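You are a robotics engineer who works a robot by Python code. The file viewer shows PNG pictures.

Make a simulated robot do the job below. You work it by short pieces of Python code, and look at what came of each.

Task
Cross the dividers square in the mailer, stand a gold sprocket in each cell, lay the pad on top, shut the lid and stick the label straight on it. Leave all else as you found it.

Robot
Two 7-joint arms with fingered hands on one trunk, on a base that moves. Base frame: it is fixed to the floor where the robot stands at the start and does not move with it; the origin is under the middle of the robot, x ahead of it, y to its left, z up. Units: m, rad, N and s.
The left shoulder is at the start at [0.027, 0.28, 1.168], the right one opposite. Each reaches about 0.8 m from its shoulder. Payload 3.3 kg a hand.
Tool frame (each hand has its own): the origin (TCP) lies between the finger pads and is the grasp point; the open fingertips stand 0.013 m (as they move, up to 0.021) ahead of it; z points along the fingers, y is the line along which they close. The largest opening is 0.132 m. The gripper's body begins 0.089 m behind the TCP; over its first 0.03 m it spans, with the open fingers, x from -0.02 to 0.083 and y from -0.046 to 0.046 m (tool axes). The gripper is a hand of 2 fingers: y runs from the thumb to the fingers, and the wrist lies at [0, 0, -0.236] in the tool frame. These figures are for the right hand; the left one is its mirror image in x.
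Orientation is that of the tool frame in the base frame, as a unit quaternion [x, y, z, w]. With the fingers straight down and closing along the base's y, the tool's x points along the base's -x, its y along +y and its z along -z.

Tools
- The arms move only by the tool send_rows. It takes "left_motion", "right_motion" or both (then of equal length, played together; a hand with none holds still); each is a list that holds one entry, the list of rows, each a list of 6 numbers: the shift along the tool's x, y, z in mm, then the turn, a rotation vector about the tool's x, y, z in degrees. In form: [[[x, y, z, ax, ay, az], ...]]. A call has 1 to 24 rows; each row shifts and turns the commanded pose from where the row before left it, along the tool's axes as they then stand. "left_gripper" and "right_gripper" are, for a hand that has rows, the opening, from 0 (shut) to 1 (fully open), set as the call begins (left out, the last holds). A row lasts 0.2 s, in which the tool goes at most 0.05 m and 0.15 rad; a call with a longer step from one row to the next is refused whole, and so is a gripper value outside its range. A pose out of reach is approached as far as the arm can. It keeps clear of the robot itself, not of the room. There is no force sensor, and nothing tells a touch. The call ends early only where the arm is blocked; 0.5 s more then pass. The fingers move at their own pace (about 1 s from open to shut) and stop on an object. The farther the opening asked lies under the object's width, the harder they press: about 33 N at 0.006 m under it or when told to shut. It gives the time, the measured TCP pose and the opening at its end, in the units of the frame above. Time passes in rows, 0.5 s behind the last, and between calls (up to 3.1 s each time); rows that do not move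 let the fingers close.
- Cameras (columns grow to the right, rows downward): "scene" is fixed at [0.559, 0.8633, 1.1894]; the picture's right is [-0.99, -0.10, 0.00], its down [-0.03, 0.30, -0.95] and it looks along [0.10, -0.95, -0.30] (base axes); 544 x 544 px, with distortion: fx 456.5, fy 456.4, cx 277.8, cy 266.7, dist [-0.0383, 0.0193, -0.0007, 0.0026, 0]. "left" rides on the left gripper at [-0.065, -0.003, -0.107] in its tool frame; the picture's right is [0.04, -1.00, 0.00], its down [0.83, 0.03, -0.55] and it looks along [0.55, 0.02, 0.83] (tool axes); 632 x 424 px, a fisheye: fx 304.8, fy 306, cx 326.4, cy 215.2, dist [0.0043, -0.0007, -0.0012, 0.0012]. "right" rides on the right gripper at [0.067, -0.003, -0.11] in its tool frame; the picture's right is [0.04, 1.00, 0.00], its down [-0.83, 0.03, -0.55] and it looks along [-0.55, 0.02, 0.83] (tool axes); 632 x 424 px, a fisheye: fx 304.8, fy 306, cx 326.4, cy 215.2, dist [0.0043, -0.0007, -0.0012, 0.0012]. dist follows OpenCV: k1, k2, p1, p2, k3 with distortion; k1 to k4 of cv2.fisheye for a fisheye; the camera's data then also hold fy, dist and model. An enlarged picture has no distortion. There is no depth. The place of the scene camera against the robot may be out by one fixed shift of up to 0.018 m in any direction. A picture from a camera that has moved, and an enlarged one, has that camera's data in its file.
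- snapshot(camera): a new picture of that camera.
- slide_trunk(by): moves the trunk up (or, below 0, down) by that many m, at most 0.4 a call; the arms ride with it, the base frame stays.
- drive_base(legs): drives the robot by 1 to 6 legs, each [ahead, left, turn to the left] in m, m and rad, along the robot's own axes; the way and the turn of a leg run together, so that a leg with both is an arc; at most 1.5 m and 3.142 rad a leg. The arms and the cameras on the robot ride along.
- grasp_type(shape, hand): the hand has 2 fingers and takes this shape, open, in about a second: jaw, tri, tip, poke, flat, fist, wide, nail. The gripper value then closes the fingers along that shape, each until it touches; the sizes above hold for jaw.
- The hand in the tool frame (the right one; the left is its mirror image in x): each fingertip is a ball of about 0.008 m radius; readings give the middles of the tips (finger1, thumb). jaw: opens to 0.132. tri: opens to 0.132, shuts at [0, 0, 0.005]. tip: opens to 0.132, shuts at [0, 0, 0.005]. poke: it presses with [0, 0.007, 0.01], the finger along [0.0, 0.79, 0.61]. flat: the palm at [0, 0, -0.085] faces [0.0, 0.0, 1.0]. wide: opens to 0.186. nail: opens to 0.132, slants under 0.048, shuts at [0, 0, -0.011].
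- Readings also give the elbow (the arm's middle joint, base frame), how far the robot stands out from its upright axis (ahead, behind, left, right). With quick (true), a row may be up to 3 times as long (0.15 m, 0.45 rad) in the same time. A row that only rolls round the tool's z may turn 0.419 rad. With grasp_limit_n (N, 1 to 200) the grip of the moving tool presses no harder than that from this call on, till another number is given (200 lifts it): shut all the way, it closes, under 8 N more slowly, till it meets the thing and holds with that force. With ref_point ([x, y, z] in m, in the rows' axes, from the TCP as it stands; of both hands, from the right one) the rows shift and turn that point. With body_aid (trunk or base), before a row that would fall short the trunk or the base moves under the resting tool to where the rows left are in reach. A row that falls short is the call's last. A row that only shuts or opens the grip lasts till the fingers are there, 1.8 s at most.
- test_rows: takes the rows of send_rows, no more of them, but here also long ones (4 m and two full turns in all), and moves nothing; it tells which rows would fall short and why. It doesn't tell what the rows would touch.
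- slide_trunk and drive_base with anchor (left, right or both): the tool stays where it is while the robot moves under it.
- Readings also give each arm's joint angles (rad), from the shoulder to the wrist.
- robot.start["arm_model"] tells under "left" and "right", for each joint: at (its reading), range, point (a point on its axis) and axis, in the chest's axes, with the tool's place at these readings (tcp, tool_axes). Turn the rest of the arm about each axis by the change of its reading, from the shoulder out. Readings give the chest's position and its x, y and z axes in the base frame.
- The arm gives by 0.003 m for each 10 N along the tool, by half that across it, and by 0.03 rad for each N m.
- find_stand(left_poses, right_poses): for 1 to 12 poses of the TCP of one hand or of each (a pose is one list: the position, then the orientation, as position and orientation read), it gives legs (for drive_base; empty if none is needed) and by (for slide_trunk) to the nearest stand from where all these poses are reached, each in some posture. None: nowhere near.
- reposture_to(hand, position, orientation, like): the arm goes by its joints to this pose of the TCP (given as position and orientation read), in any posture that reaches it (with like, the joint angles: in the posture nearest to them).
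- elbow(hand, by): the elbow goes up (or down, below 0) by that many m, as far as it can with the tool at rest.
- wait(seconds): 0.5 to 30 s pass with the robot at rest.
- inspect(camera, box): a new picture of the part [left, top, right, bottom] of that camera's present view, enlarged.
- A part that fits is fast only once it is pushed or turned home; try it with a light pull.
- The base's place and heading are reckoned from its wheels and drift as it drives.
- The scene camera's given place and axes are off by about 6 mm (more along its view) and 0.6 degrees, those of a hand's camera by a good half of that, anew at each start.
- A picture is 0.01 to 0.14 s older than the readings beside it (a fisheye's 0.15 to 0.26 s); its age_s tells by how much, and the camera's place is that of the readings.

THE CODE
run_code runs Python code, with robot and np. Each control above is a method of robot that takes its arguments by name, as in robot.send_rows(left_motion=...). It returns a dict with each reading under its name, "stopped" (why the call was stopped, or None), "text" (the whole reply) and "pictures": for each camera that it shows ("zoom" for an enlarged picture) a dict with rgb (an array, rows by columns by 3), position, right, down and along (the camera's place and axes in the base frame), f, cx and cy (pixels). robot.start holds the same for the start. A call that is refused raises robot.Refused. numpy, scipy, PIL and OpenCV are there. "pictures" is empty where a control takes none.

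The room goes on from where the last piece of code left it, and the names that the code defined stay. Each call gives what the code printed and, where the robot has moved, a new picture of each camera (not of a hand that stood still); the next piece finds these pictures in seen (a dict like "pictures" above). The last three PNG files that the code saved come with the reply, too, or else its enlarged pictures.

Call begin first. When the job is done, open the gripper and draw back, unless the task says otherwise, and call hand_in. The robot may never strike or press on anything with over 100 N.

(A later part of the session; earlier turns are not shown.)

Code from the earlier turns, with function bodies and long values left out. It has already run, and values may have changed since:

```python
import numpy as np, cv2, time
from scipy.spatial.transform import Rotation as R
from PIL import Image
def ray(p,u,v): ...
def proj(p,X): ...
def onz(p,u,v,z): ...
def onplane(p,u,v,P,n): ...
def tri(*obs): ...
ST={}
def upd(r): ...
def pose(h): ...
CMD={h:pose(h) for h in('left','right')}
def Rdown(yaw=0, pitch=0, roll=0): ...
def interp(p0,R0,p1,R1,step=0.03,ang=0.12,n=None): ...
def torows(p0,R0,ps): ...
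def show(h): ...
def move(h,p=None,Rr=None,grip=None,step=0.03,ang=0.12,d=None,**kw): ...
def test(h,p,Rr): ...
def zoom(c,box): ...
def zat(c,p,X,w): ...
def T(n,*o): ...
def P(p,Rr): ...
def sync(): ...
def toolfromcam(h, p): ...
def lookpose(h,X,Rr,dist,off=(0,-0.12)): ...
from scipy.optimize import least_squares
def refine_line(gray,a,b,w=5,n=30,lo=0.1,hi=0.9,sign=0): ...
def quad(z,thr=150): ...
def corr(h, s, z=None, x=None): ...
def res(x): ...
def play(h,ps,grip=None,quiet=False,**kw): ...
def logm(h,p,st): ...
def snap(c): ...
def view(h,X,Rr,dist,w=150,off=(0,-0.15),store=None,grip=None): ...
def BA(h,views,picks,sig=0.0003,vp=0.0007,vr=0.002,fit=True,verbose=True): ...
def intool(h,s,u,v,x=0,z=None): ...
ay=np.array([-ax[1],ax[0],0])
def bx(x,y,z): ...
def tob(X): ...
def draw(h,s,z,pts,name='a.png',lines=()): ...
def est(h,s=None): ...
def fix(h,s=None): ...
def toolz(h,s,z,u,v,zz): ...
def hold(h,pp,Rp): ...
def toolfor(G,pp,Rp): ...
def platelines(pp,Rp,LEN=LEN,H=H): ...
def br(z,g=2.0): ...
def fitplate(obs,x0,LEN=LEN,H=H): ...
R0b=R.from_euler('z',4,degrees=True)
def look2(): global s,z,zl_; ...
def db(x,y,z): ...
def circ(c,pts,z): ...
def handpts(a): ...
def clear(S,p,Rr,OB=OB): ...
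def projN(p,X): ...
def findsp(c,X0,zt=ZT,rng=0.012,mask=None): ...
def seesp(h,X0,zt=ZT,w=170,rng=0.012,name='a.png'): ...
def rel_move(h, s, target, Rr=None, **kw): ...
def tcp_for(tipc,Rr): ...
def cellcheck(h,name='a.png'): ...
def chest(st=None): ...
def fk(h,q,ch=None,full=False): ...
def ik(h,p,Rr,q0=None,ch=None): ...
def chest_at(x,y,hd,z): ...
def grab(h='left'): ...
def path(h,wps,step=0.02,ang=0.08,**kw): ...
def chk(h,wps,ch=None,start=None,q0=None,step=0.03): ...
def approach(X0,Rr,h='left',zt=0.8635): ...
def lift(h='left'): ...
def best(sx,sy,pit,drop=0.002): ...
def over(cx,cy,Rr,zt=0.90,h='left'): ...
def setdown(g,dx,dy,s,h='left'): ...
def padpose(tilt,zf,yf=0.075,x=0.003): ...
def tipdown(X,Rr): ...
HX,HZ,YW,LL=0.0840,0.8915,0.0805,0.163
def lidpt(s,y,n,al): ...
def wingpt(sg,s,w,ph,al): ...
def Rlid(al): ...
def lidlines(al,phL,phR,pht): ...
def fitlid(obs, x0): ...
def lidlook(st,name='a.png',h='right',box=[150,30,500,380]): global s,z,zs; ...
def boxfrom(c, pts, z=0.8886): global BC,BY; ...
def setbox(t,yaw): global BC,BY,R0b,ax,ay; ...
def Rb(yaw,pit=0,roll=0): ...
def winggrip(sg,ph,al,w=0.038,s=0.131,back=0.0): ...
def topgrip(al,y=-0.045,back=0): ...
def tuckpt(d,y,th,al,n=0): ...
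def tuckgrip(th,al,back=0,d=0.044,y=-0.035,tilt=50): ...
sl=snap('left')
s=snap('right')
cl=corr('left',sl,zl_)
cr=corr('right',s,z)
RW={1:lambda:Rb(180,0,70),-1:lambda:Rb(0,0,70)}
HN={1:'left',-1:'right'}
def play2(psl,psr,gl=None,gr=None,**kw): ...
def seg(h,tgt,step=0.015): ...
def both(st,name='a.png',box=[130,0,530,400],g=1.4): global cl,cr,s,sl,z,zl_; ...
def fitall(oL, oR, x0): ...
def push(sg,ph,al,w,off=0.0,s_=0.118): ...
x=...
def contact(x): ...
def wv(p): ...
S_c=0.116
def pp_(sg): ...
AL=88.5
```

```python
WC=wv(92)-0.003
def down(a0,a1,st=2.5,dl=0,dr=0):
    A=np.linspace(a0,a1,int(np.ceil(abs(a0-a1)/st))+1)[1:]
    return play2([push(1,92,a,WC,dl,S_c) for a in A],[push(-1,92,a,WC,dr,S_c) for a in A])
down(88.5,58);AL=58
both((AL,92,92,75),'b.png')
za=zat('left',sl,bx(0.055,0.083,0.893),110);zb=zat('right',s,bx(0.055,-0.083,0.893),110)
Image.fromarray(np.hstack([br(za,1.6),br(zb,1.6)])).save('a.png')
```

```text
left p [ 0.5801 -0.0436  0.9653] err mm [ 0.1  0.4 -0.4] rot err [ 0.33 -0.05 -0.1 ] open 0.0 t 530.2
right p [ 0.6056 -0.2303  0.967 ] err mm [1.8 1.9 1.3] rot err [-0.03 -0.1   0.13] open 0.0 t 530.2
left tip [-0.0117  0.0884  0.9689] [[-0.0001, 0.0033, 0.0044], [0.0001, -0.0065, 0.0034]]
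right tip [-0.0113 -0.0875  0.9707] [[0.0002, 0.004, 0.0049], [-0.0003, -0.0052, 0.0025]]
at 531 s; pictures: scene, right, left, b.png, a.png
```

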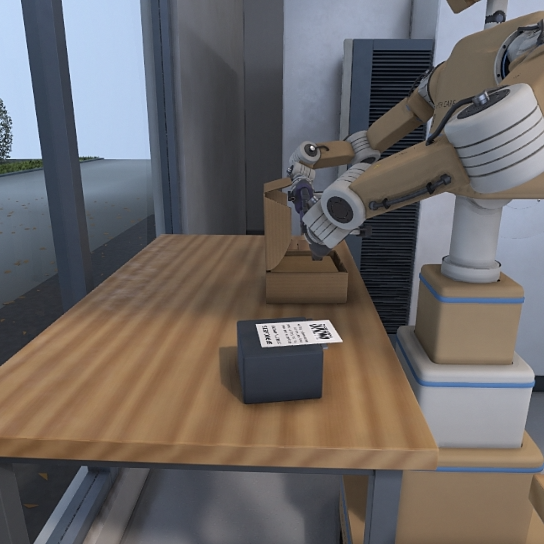

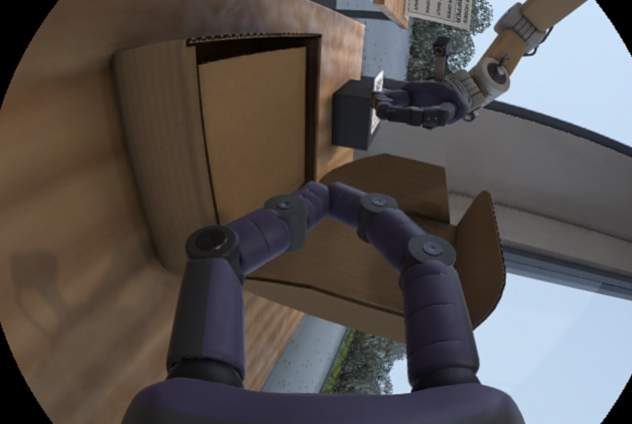

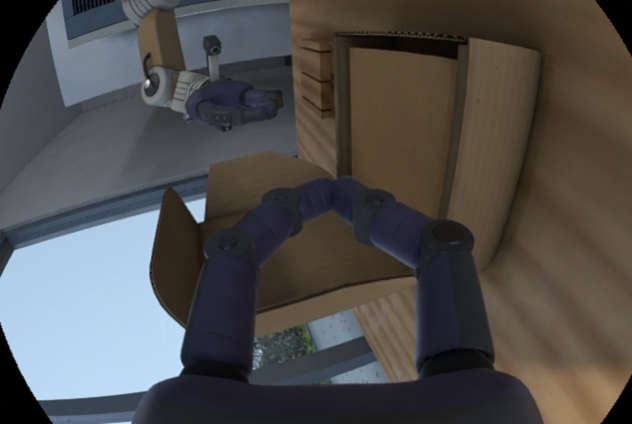

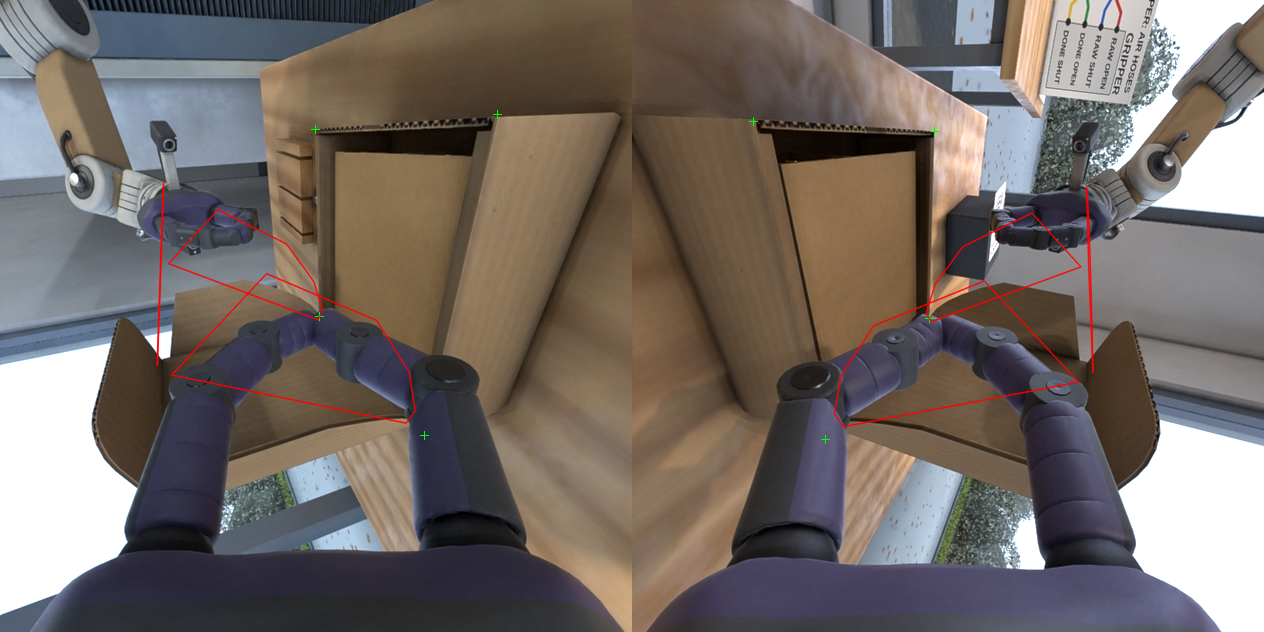

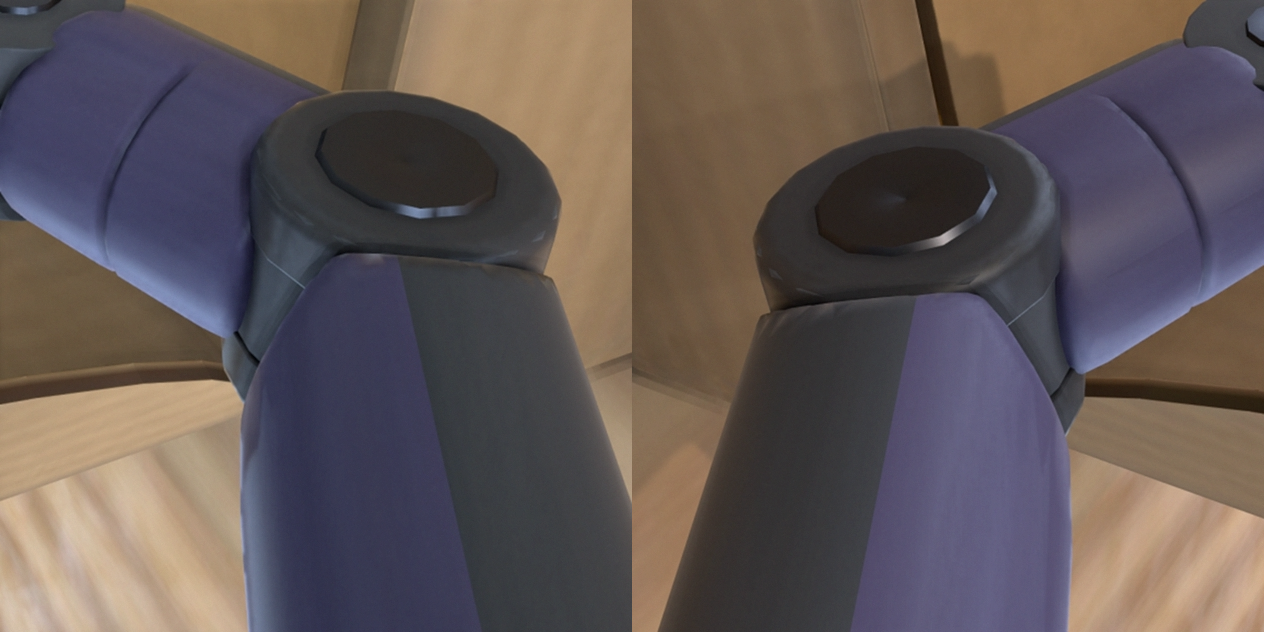

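```python
def corner(sg,al,psi,ph=92,w=0.04,s_=0.118,dy=0.0,gap=0.0,yl=0.066):
    a=np.radians(al);u=db(-np.cos(a),0,np.sin(a));n=db(-np.sin(a),0,-np.cos(a));o=sg*ay
    OFF=0.009
    c=(0.089-yl)*o+(0.04+OFF)*n;D=np.linalg.norm(c);c=c/D
    b0=o-(o@c)*c;b0/=np.linalg.norm(b0);p=np.radians(psi)
    b=np.cos(p)*b0+np.sin(p)*u;e=np.cos(p)*u-np.sin(p)*b0
    zt=-b;xt=e if sg<0 else -e;Rr=R.from_matrix(np.c_[xt,np.cross(zt,xt),zt])
    f=np.radians(ph);tw=lidpt(s_,sg*(YW+w*np.cos(f)+(OFF+gap)*np.sin(f)+dy),w*np.sin(f)-(OFF+gap)*np.cos(f),al)
    return tw-c*D/2-Rr.apply([0,0,0.0045]),Rr
print(np.hypot(0.023,0.049),corner(1,90,45)[1].apply([0,1,0]),corner(-1,90,45)[1].apply([0,1,0]))
play2(seg('left',(bx(-0.01,0.2,1.02),RW[1]()),0.025),seg('right',(bx(-0.01,-0.2,1.02),RW[-1]()),0.025))
x_,y_,h_=ST['robot x, y, heading'];print(x_,y_,h_)
for name,ch in [('here',None),('fwd',chest_at(0.255,-0.18,0.125,1.286))]:
  for sg in(1,-1):
    pre=corner(sg,90,45,58,0.045,dy=0.06)
    print(name,sg,chk(HN[sg],[pre,corner(sg,90,45,58,0.045),corner(sg,90,45),corner(sg,70,38),corner(sg,50,31),corner(sg,30,25)],ch))
```

```text
0.05412947441089744 [ 0.9514 -0.3081  0.    ] [0.8448 0.535  0.    ]
left p [0.5664 0.0606 1.0208] err mm [-2.3  0.   0.8] rot err [ 0.33 -0.05 -0.1 ] open 0.0 t 532.9
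right p [ 0.6206 -0.3373  1.0228] err mm [ 1.8 -1.   2.8] rot err [-0.04 -0.07  0.29] open 0.0 t 532.9
0.2174 -0.1687 0.066
here 1 ([(np.float64(0.0), 1.72, 0.77), (np.float64(0.0), 0.77, 0.75), (np.float64(0.0), 0.81, 0.81), (np.float64(0.0), 1.58, 1.58), (np.float64(0.0), 1.89, 1.89), (np.float64(0.0), 1.98, 1.98)], array([ 0.9903,  0.925 , -1.5825,  1.9795, -0.3253, -0.0251,  1.3351]))
here -1 ([(np.float64(0.0), 1.37, 0.43), (np.float64(0.0), 0.42, 0.4), (np.float64(0.0), 0.41, 0.41), (np.float64(0.1), 1.3, 1.3), (np.float64(0.0), 1.71, 1.71), (np.float64(0.0), 1.84, 1.84)], array([ 0.852 ,  0.8105, -1.2678,  1.8374, -0.6196,  0.0754,  1.2229]))
fwd 1 ([(np.float64(0.0), 1.77, 0.9), (np.float64(0.0), 0.92, 0.92), (np.float64(0.0), 0.99, 0.99), (np.float64(0.0), 1.67, 1.67), (np.float64(0.0), 1.96, 1.96), (np.float64(0.0), 2.04, 2.04)], array([ 0.9178,  0.9358, -1.5141,  2.0368, -0.3783, -0.0413,  1.2829]))
fwd -1 ([(np.float64(0.0), 1.71, 0.77), (np.float64(0.0), 0.81, 0.81), (np.float64(0.0), 0.89, 0.89), (np.float64(0.0), 1.64, 1.64), (np.float64(0.0), 1.95, 1.95), (np.float64(0.0), 2.03, 2.03)], array([ 0.7853,  0.9188, -1.32  ,  2.0329, -0.4938, -0.0567,  1.252 ]))
at 533 s; pictures: scene, right, left
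```

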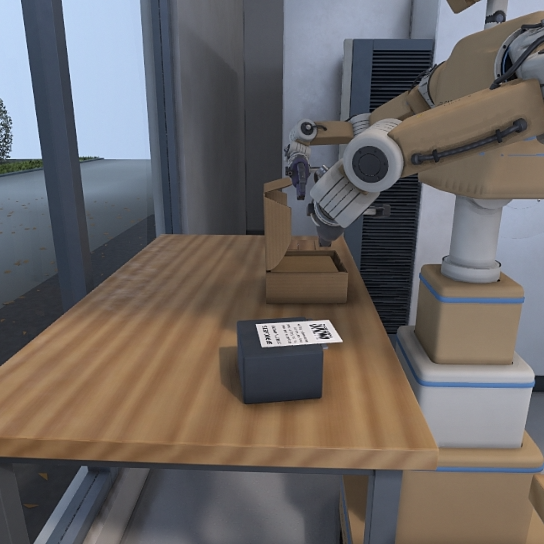

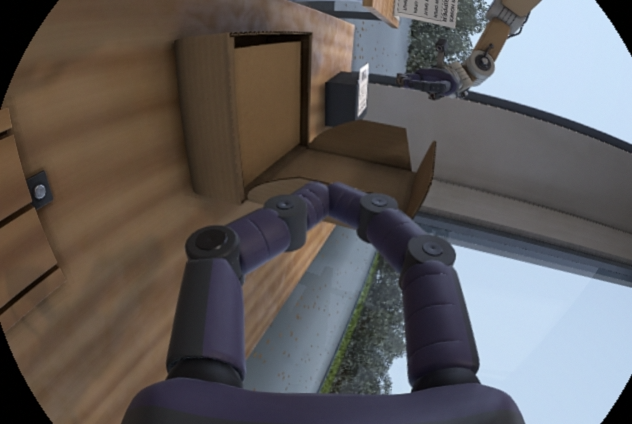

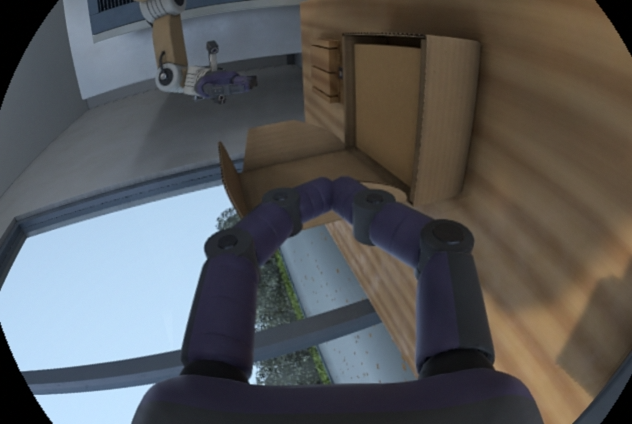

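```python
r=upd(robot.drive_base(legs=[[0.036,-0.01,0.055]]));sync();print(ST['robot x, y, heading'])
def seg2(h,wps,step=0.025,ang=0.1):
    ps=[];p,Rr=CMD[h]
    for q,Rq in wps:
        ps+=interp(p,Rr,np.array(q,float),Rq,step,ang);p,Rr=ps[-1]
    return ps
play2(seg2('left',[corner(1,90,45,58,0.045,dy=0.08),corner(1,90,45,58,0.045,dy=0.025)]),seg2('right',[corner(-1,90,45,58,0.045,dy=0.08),corner(-1,90,45,58,0.045,dy=0.025)]),gl=0.285,gr=0.285)
both((90,58,58,75),box=[150,20,510,380])
```

```text
[0.2534, -0.1774, 0.121]
left p [0.664  0.0004 1.0151] err mm [-0.3 -0.   2.4] rot err [ 0.16 -0.05 -0.14] open 0.0372 t 538.9
right p [ 0.6972 -0.2566  1.0132] err mm [ 0.8 -2.3  0.5] rot err [-0.24 -0.09  0.26] open 0.0369 t 538.9
left tip [0.0822 0.1231 1.0103] [[-0.0002, 0.0272, 0.0046], [-0.0009, -0.027, 0.005]]
right tip [ 0.0815 -0.1252  1.0097] [[-0.0007, 0.0264, 0.0048], [0.0003, -0.0276, 0.0052]]
at 539 s; pictures: scene, right, left, a.png
```

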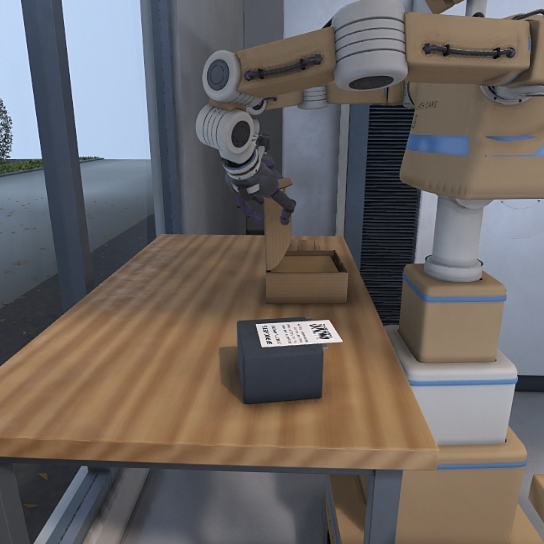

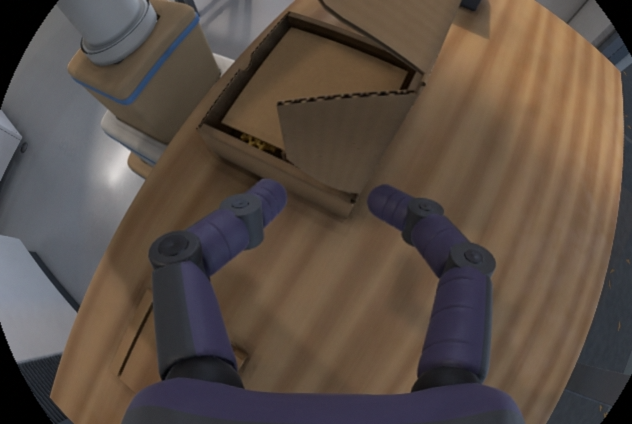

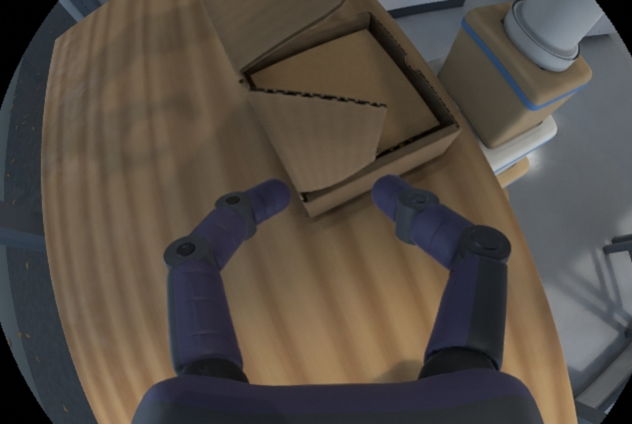

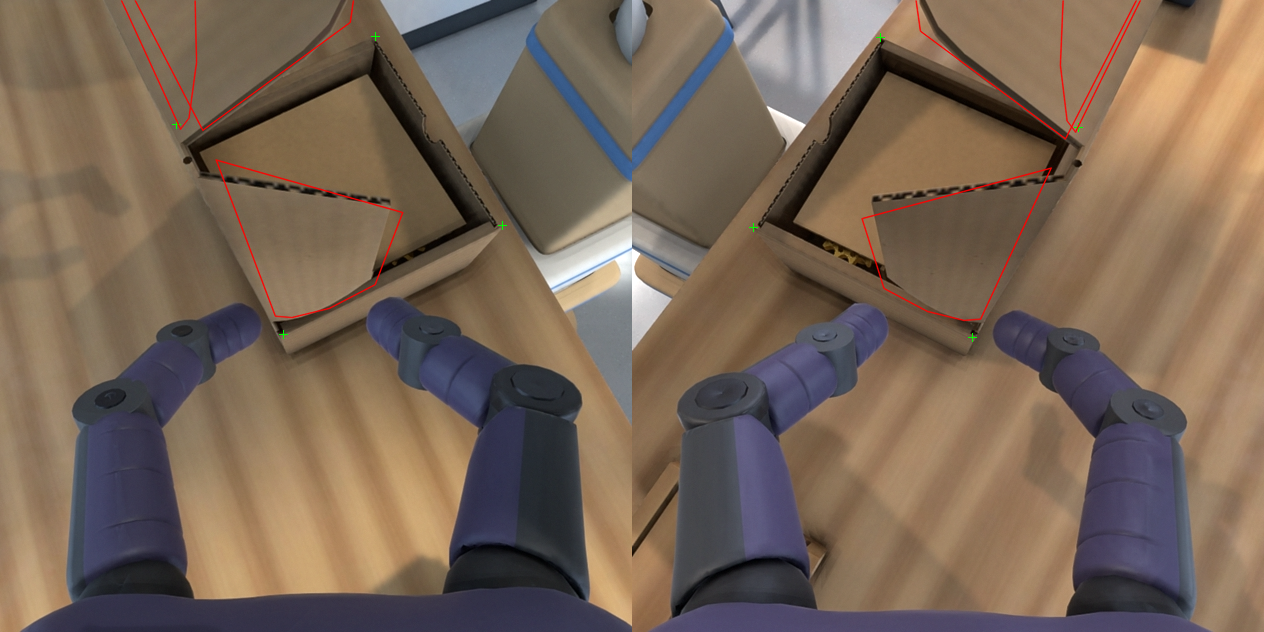

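```python
def shiftcam(c,d):
    o=dict(c);o['position']=c['position']+d;return o
RIM={'FL':(-0.0855,0.092),'FR':(-0.0855,-0.092),'BL':(0.0855,0.092),'BR':(0.0855,-0.092)}
def camoff(c,pts):
    o=least_squares(lambda d:np.r_[np.concatenate([(proj(shiftcam(c,d),bx(*RIM[k],0.8886))-v)/c['f']*250 for k,v in pts.items()]),d*300],np.zeros(3),x_scale=0.001)
    print('cam off mm',np.round(R0b.inv().apply(o.x)*1000,1),'res',np.round(o.fun[:-3],1));return o.x
dl=camoff(cl,dict(FR=(374,41),FL=(502,228),BL=(283,336)));dr=camoff(cr,dict(FL=(248,36),FR=(123,227),BR=(341,337)))
cl0,cr0=cl,cr;cl=shiftcam(cl0,dl);cr=shiftcam(cr0,dr)
x=fitall(dict(BL=(390,202),AL=(373,277),tL=(187,150)),dict(BR=(241,199),AR=(254,277),tR=(448,152)),[92,60,60]);print(x)
```

```text
cam off mm [-0.3 -1.2  2.3] res [ 0.6 -0.8 -0.7  0.4  0.1  0.2]
cam off mm [-0.6 -0.3 -0.5] res [ 0.5  0.5 -0.7 -0.1  0.2 -0.4]
res [ 0.5  0.5 -1.1 -0.7  4.6  6.1  0.7  0.9  1.3 -1.1 -1.1  4. ]
[91.7635 65.054  65.1423]
at 539 s; pictures: none, as the robot has not moved
```

```python
AL=91.8;fix('left',sl);fix('right',s)
def eng(sg): return seg2(HN[sg],[corner(sg,AL,45,65,0.044,dy=0.004)],0.008)+[corner(sg,AL,45,p,0.044-0.004*(p-65)/27) for p in np.linspace(65,92,9)]
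play2(eng(1),eng(-1))
both((AL,92,92,75),box=[150,20,510,380])
```

```text
fix left [0.8 0.3 0.8] [ 0.1  -0.06 -0.13]
fix right [ 0.4 -2.2  0.2] [-0.19 -0.03  0.08]
left p [ 0.6673 -0.0464  1.0128] err mm [-0.   2.1 -0.3] rot err [0.01 0.02 0.03] open 0.0371 t 542.5
right p [ 0.6891 -0.2047  1.0124] err mm [ 1.8  1.5 -0.7] rot err [ 0.05  0.   -0.12] open 0.0384 t 542.5
left tip [0.078  0.0756 1.0091] [[-0.0002, 0.0272, 0.0046], [0.0003, -0.027, 0.004]]
right tip [ 0.0794 -0.0726  1.0093] [[-0.0006, 0.0269, 0.0053], [0.0004, -0.0269, 0.0035]]
at 543 s; pictures: scene, right, left, a.png
```

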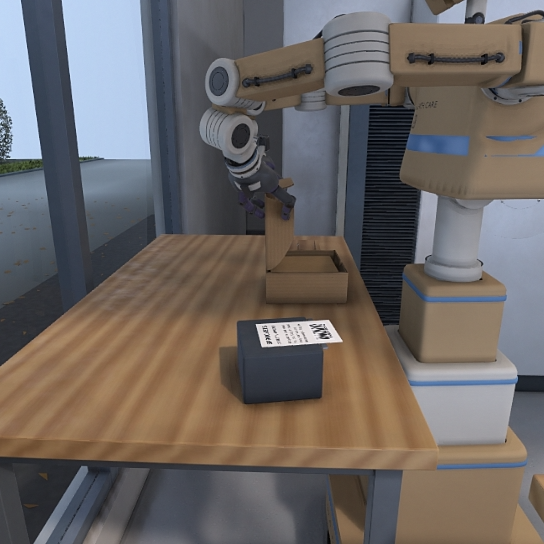

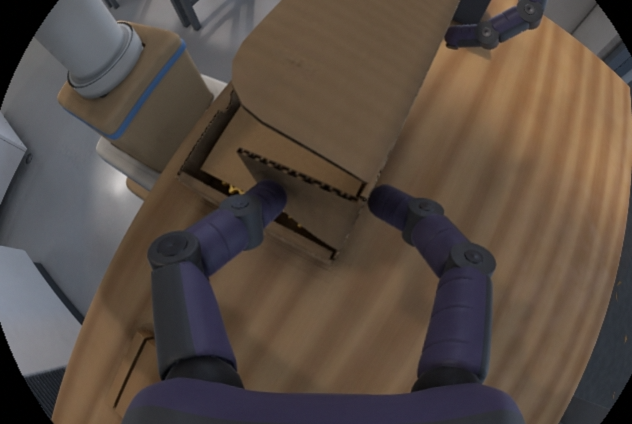

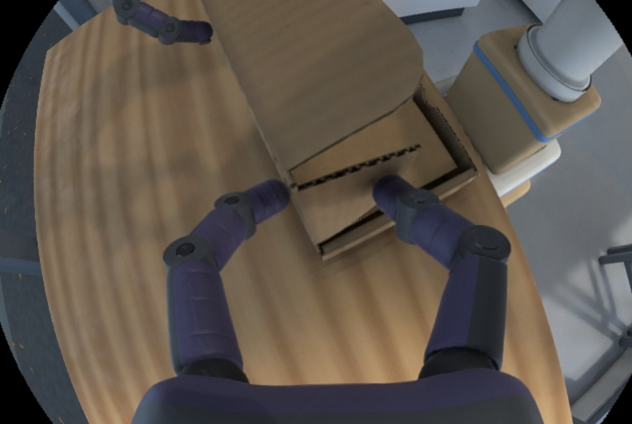

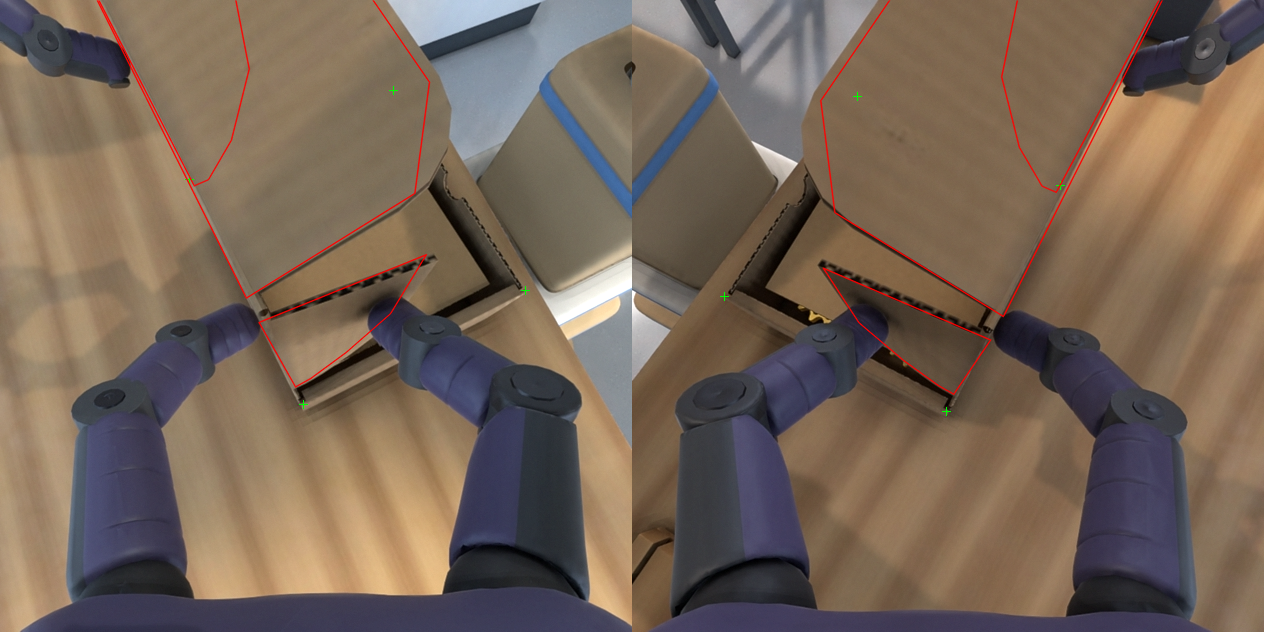

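```python
def psi_(a): return 45-(91.8-a)/60*17
DY={1:0.0,-1:0.0}
def down(a0,a1,st=2.0):
    A=np.linspace(a0,a1,int(np.ceil(abs(a0-a1)/st))+1)[1:]
    return play2([corner(1,a,psi_(a),dy=DY[1]) for a in A],[corner(-1,a,psi_(a),dy=DY[-1]) for a in A])
YW0=YW
down(91.8,62);AL=62
both((AL,92,92,75),box=[150,20,510,380])
```

```text
left p [ 0.6069 -0.0552  0.9923] err mm [-2.2  0.2  0.9] rot err [-0.08 -0.05  0.21] open 0.0292 t 547.2
right p [ 0.6295 -0.2118  0.9917] err mm [0.4 2.1 0.3] rot err [ 0.45 -0.1  -0.06] open 0.0356 t 547.2
left tip [0.0186 0.0747 0.99  ] [[-0.0005, 0.0235, 0.0059], [0.0002, -0.0218, 0.004]]
right tip [ 0.021  -0.072   0.9906] [[-0.0006, 0.0269, 0.0053], [0.0, -0.0277, 0.0051]]
at 548 s; pictures: scene, right, left, a.png
```

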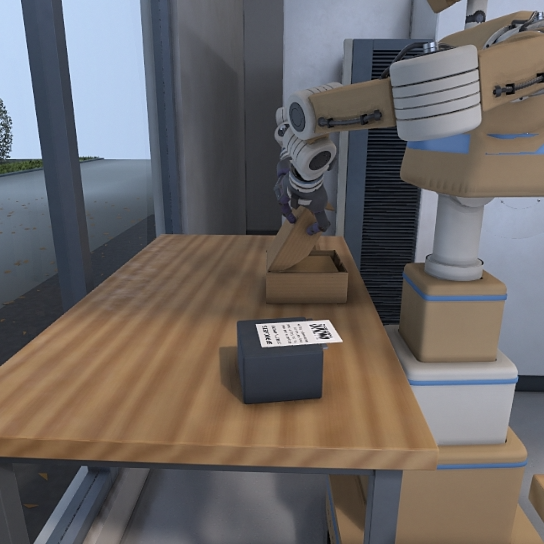

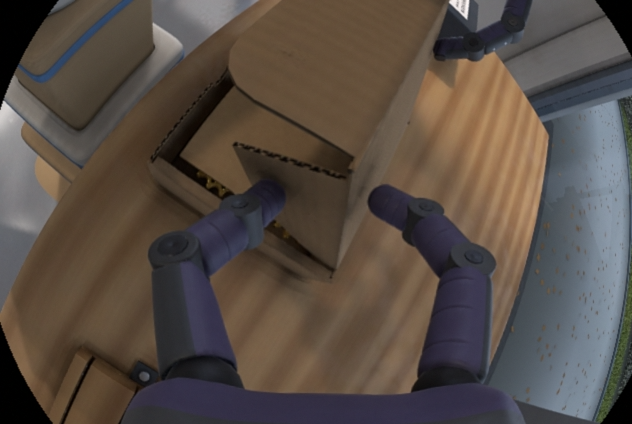

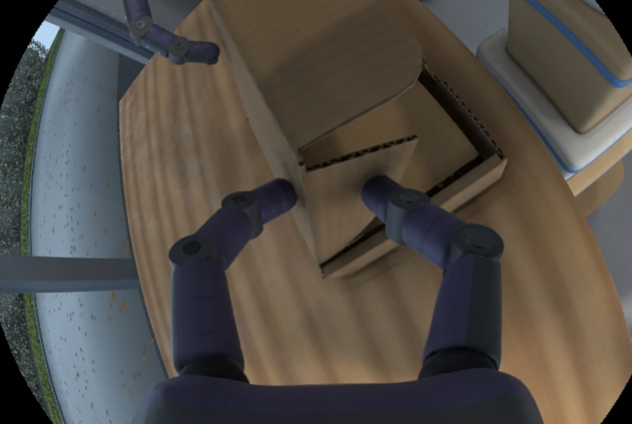

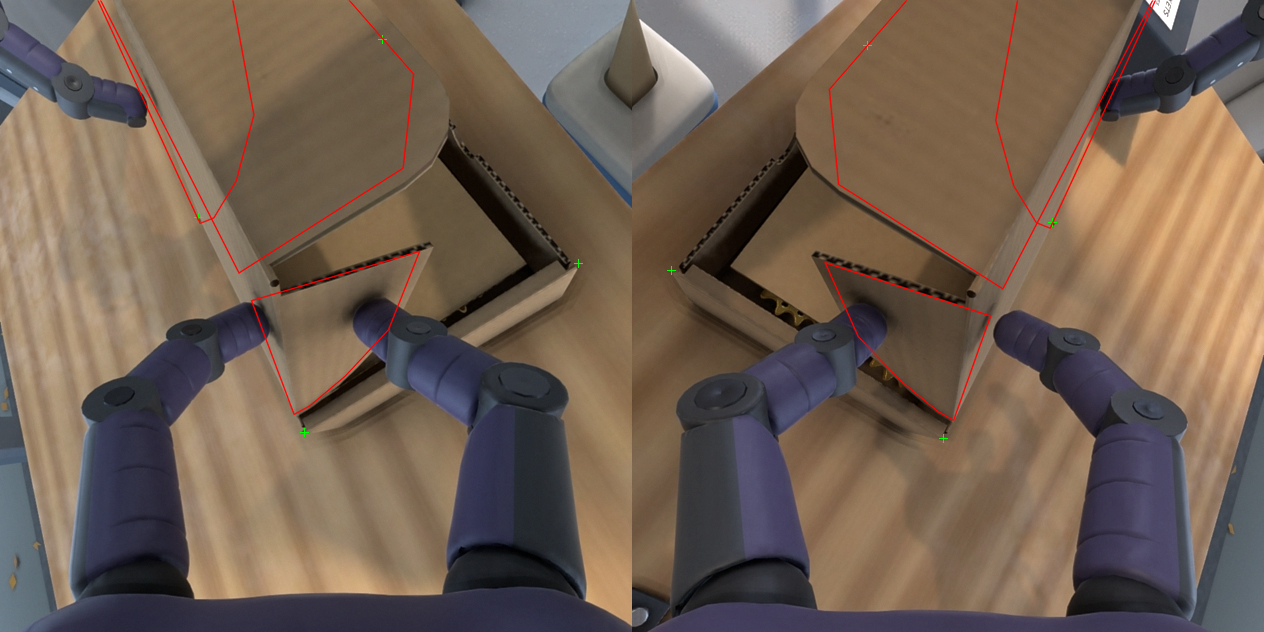

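```python
DY[1]=0.0015
down(62,49);AL=47
both(None,box=[150,20,510,380])
za=zat('left',sl,bx(0.04,0.083,0.893),150);zb=zat('right',s,bx(0.04,-0.083,0.893),150)
Image.fromarray(np.hstack([br(za,1.6),br(zb,1.6)])).save('b.png')
```

```text
left p [ 0.5869 -0.057   0.9712] err mm [-1.7 -0.7 -1.9] rot err [ 0.02  0.14 -0.05] open 0.029 t 549.6
right p [ 0.6075 -0.2149  0.9738] err mm [-1.3  1.7  0.7] rot err [0.27 0.07 0.05] open 0.0369 t 549.6
left tip [-0.0015  0.0754  0.9718] [[-0.0006, 0.0233, 0.0056], [-0.0002, -0.0224, 0.004]]
right tip [-0.0022 -0.073   0.974 ] [[-0.0006, 0.0269, 0.0053], [-0.0002, -0.0264, 0.0048]]
at 550 s; pictures: scene, right, left, a.png, b.png
```

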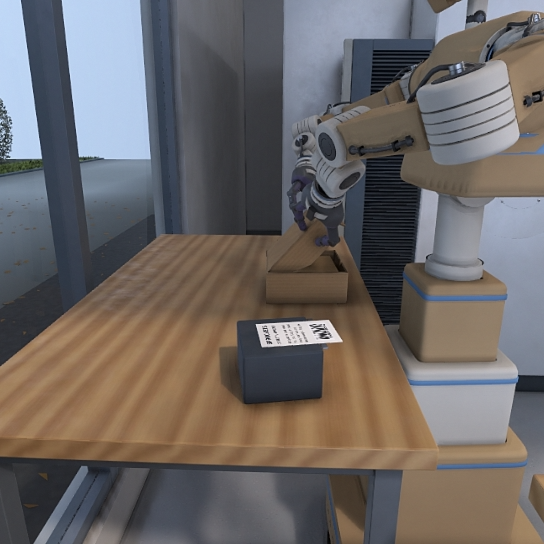

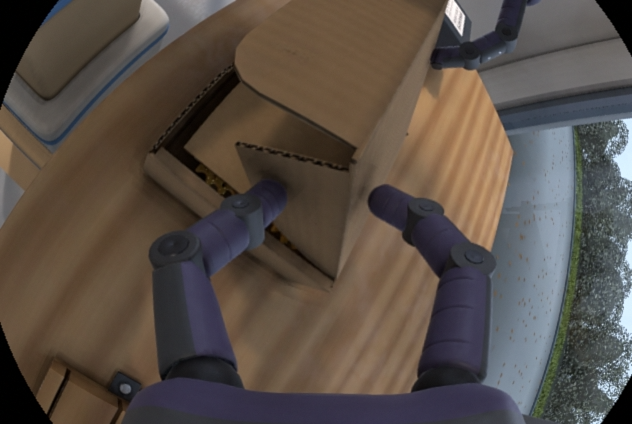

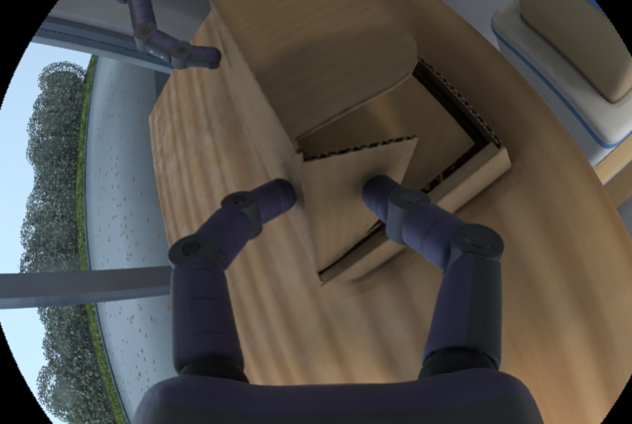

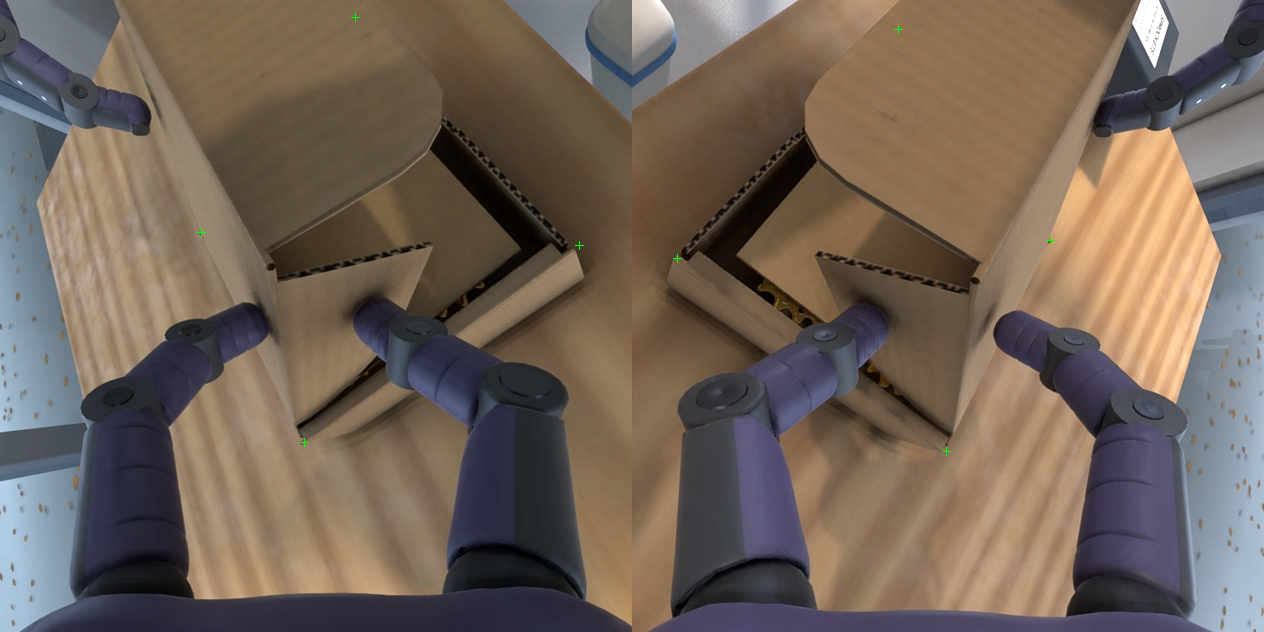

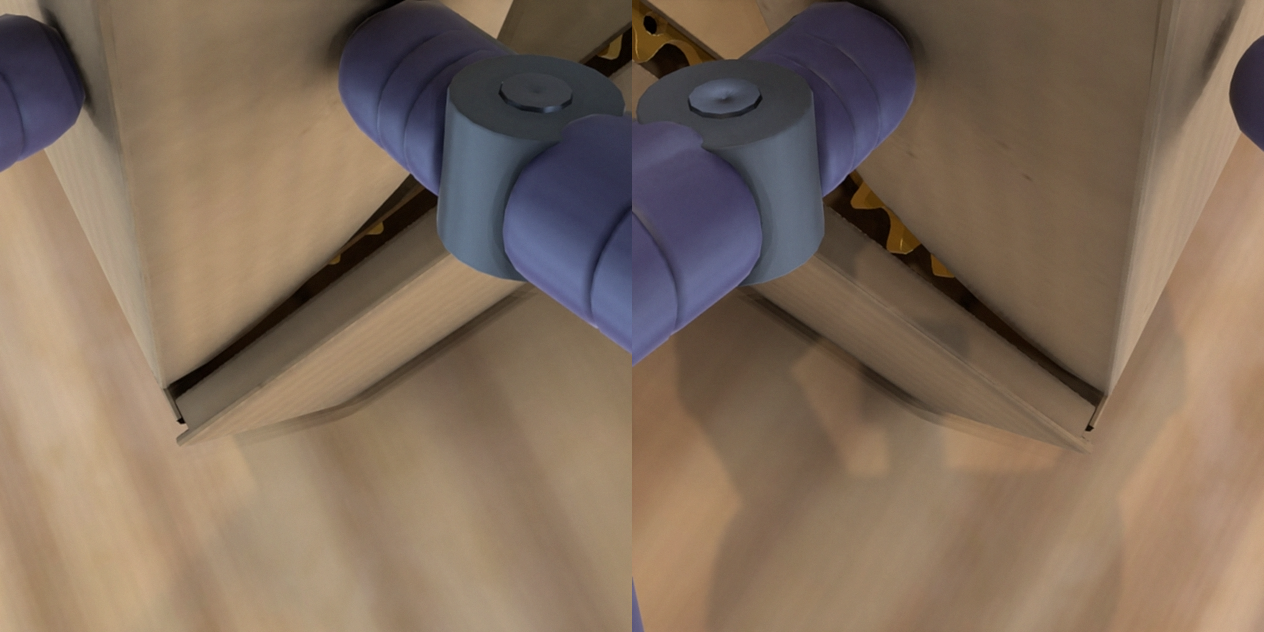

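```python
YW=0.0795
def wingfit(c,sg,C_,B_,x0):
    o=least_squares(lambda x:np.r_[(proj(c,wingpt(sg,0.157,0,x[1],x[0])+ay*x[2]/1000)-C_),(proj(c,wingpt(sg,0.137,0.056,x[1],x[0])+ay*x[2]/1000)-B_)],[*x0,0]);print(sg,'al,phi,dy',np.round(o.x,1),np.round(o.fun,1));return o.x
wingfit(cl,1,(277,278),(431,243),[47,92]);wingfit(cr,-1,(337,292),(185,253),[47,92])
camoff(cl,dict(FL=(572,246),BL=(305,438)));camoff(cr,dict(FR=(50,257),BR=(316,448)))
print(tob(onz(cl,521,250,0.879)),tob(onz(cr,105,254,0.879)))
YW=YW0
```

```text
1 al,phi,dy [46.5 93.1  0.7] [ 0.5 -0.4 -1.2  1. ]
-1 al,phi,dy [45.4 93.2  0.4] [-1.9 -1.4  4.3  3.7]
cam off mm [-1.4  2.4  3.6] res [ 0.1 -0.4 -0.1  0.7]
cam off mm [-0.8 -1.8  0.6] res [ 0.1 -0.2 -0.2  0.5]
[-0.0694  0.076   0.879 ] [-0.0705 -0.0721  0.879 ]
at 550 s; pictures: none, as the robot has not moved
```

```python
DY[1]=0.0033;DY[-1]=0.0013
down(49,38.5,1.5);AL=36
both(None,box=[150,20,510,380])
za=zat('left',sl,bx(0.01,0.083,0.893),200);zb=zat('right',s,bx(0.01,-0.083,0.893),200)
Image.fromarray(np.hstack([br(za,1.6),br(zb,1.6)])).save('b.png')
```

```text
left p [ 0.5734 -0.0567  0.953 ] err mm [-1.9 -0.6 -2.3] rot err [-0.06 -0.35  0.17] open 0.0295 t 551.9
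right p [ 0.597  -0.2181  0.9558] err mm [1.1 1.6 0.5] rot err [-0.02  0.05 -0.1 ] open 0.0374 t 551.9
left tip [-0.0154  0.0769  0.954 ] [[-0.0006, 0.0233, 0.0056], [-0.0002, -0.0224, 0.004]]
right tip [-0.0129 -0.0742  0.9571] [[-0.0006, 0.0269, 0.0053], [-0.0001, -0.028, 0.0046]]
at 552 s; pictures: scene, right, left, a.png, b.png
```

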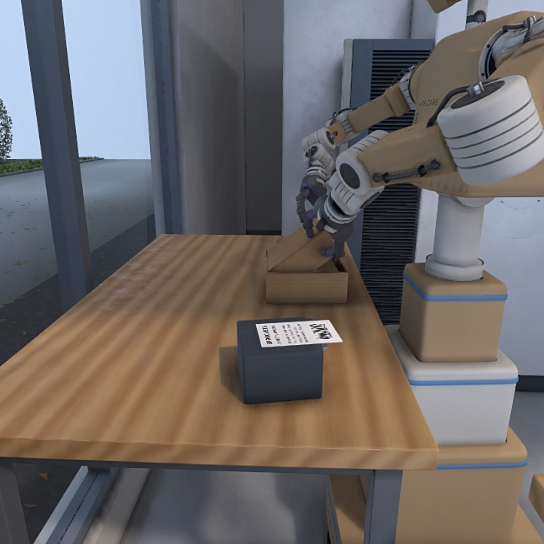

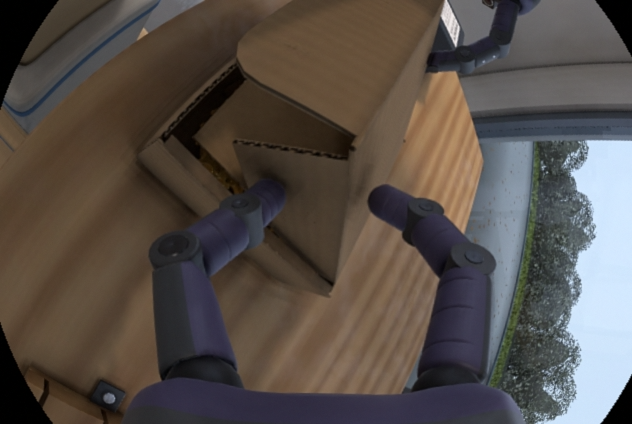

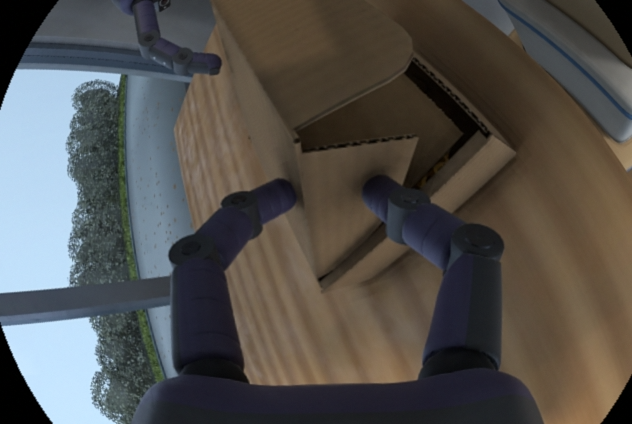

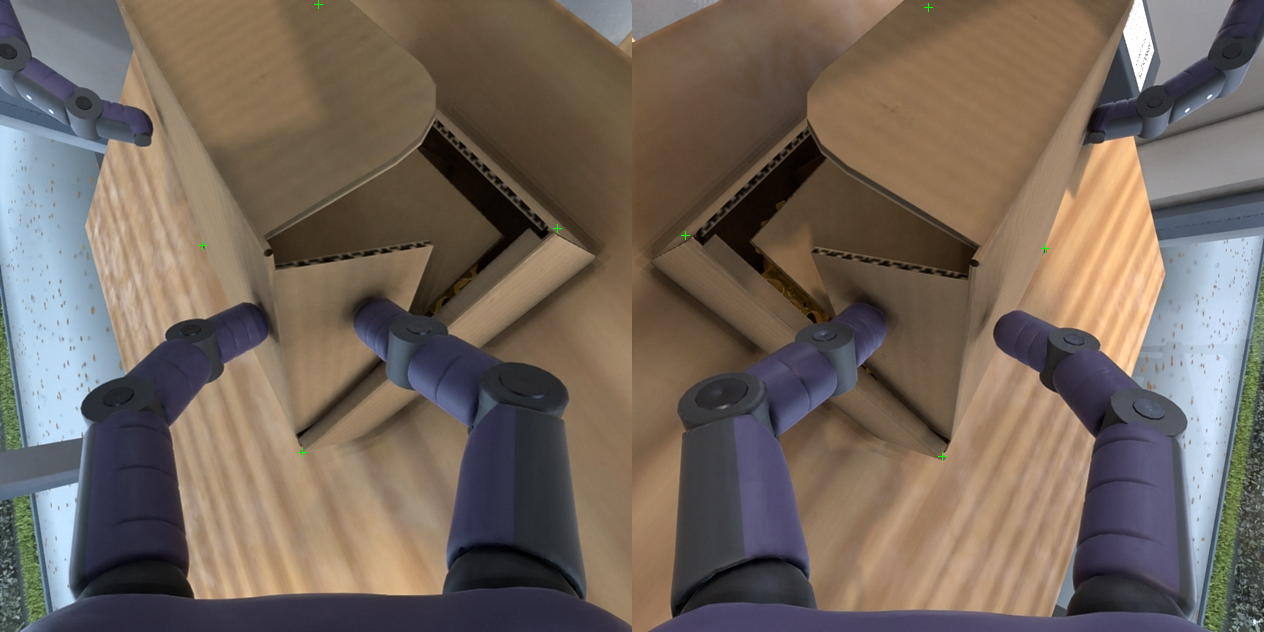

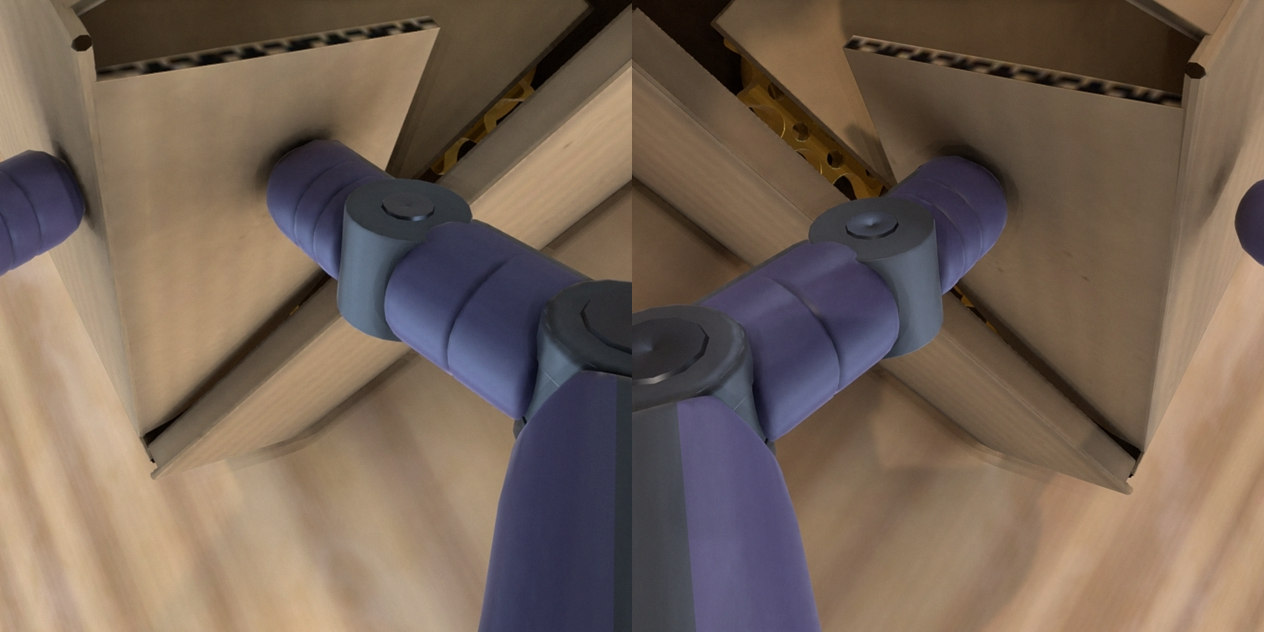

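```python
DY[1]=0.005;DY[-1]=0.004
down(38.5,31,1.5);AL=28.5
p_,R_=CMD['right']
path('right',[(p_+db(0,-0.012,0.004),R_),(p_+db(0,-0.012,0.004)-R_.apply([0,0,0.05]),R_)],step=0.008)
both(None,box=[150,20,510,380])
zs=zoom('scene',[240,190,370,320]);Image.fromarray(br(zs,1.4)).save('b.png')
```

```text
left p [ 0.5666 -0.0566  0.94  ] err mm [-1.2 -1.3 -1.3] rot err [-0.06  0.05 -0.04] open 0.0294 t 554.5
right p [ 0.5889 -0.221   0.9414] err mm [-0.1  2.3  0.1] rot err [ 0.49  0.29 -0.04] open 0.0366 t 554.5
right p [ 0.5855 -0.2738  0.9724] err mm [ 0.1  2.4 -1. ] rot err [ 0.49  0.29 -0.04] open 0.0372 t 556.6
left tip [-0.0228  0.078   0.942 ] [[-0.0001, 0.0224, 0.0056], [-0.0002, -0.0224, 0.004]]
right tip [-0.0323 -0.128   0.9755] [[-0.0006, 0.0269, 0.0053], [-0.0001, -0.028, 0.0046]]
at 557 s; pictures: scene, right, left, a.png, b.png
```

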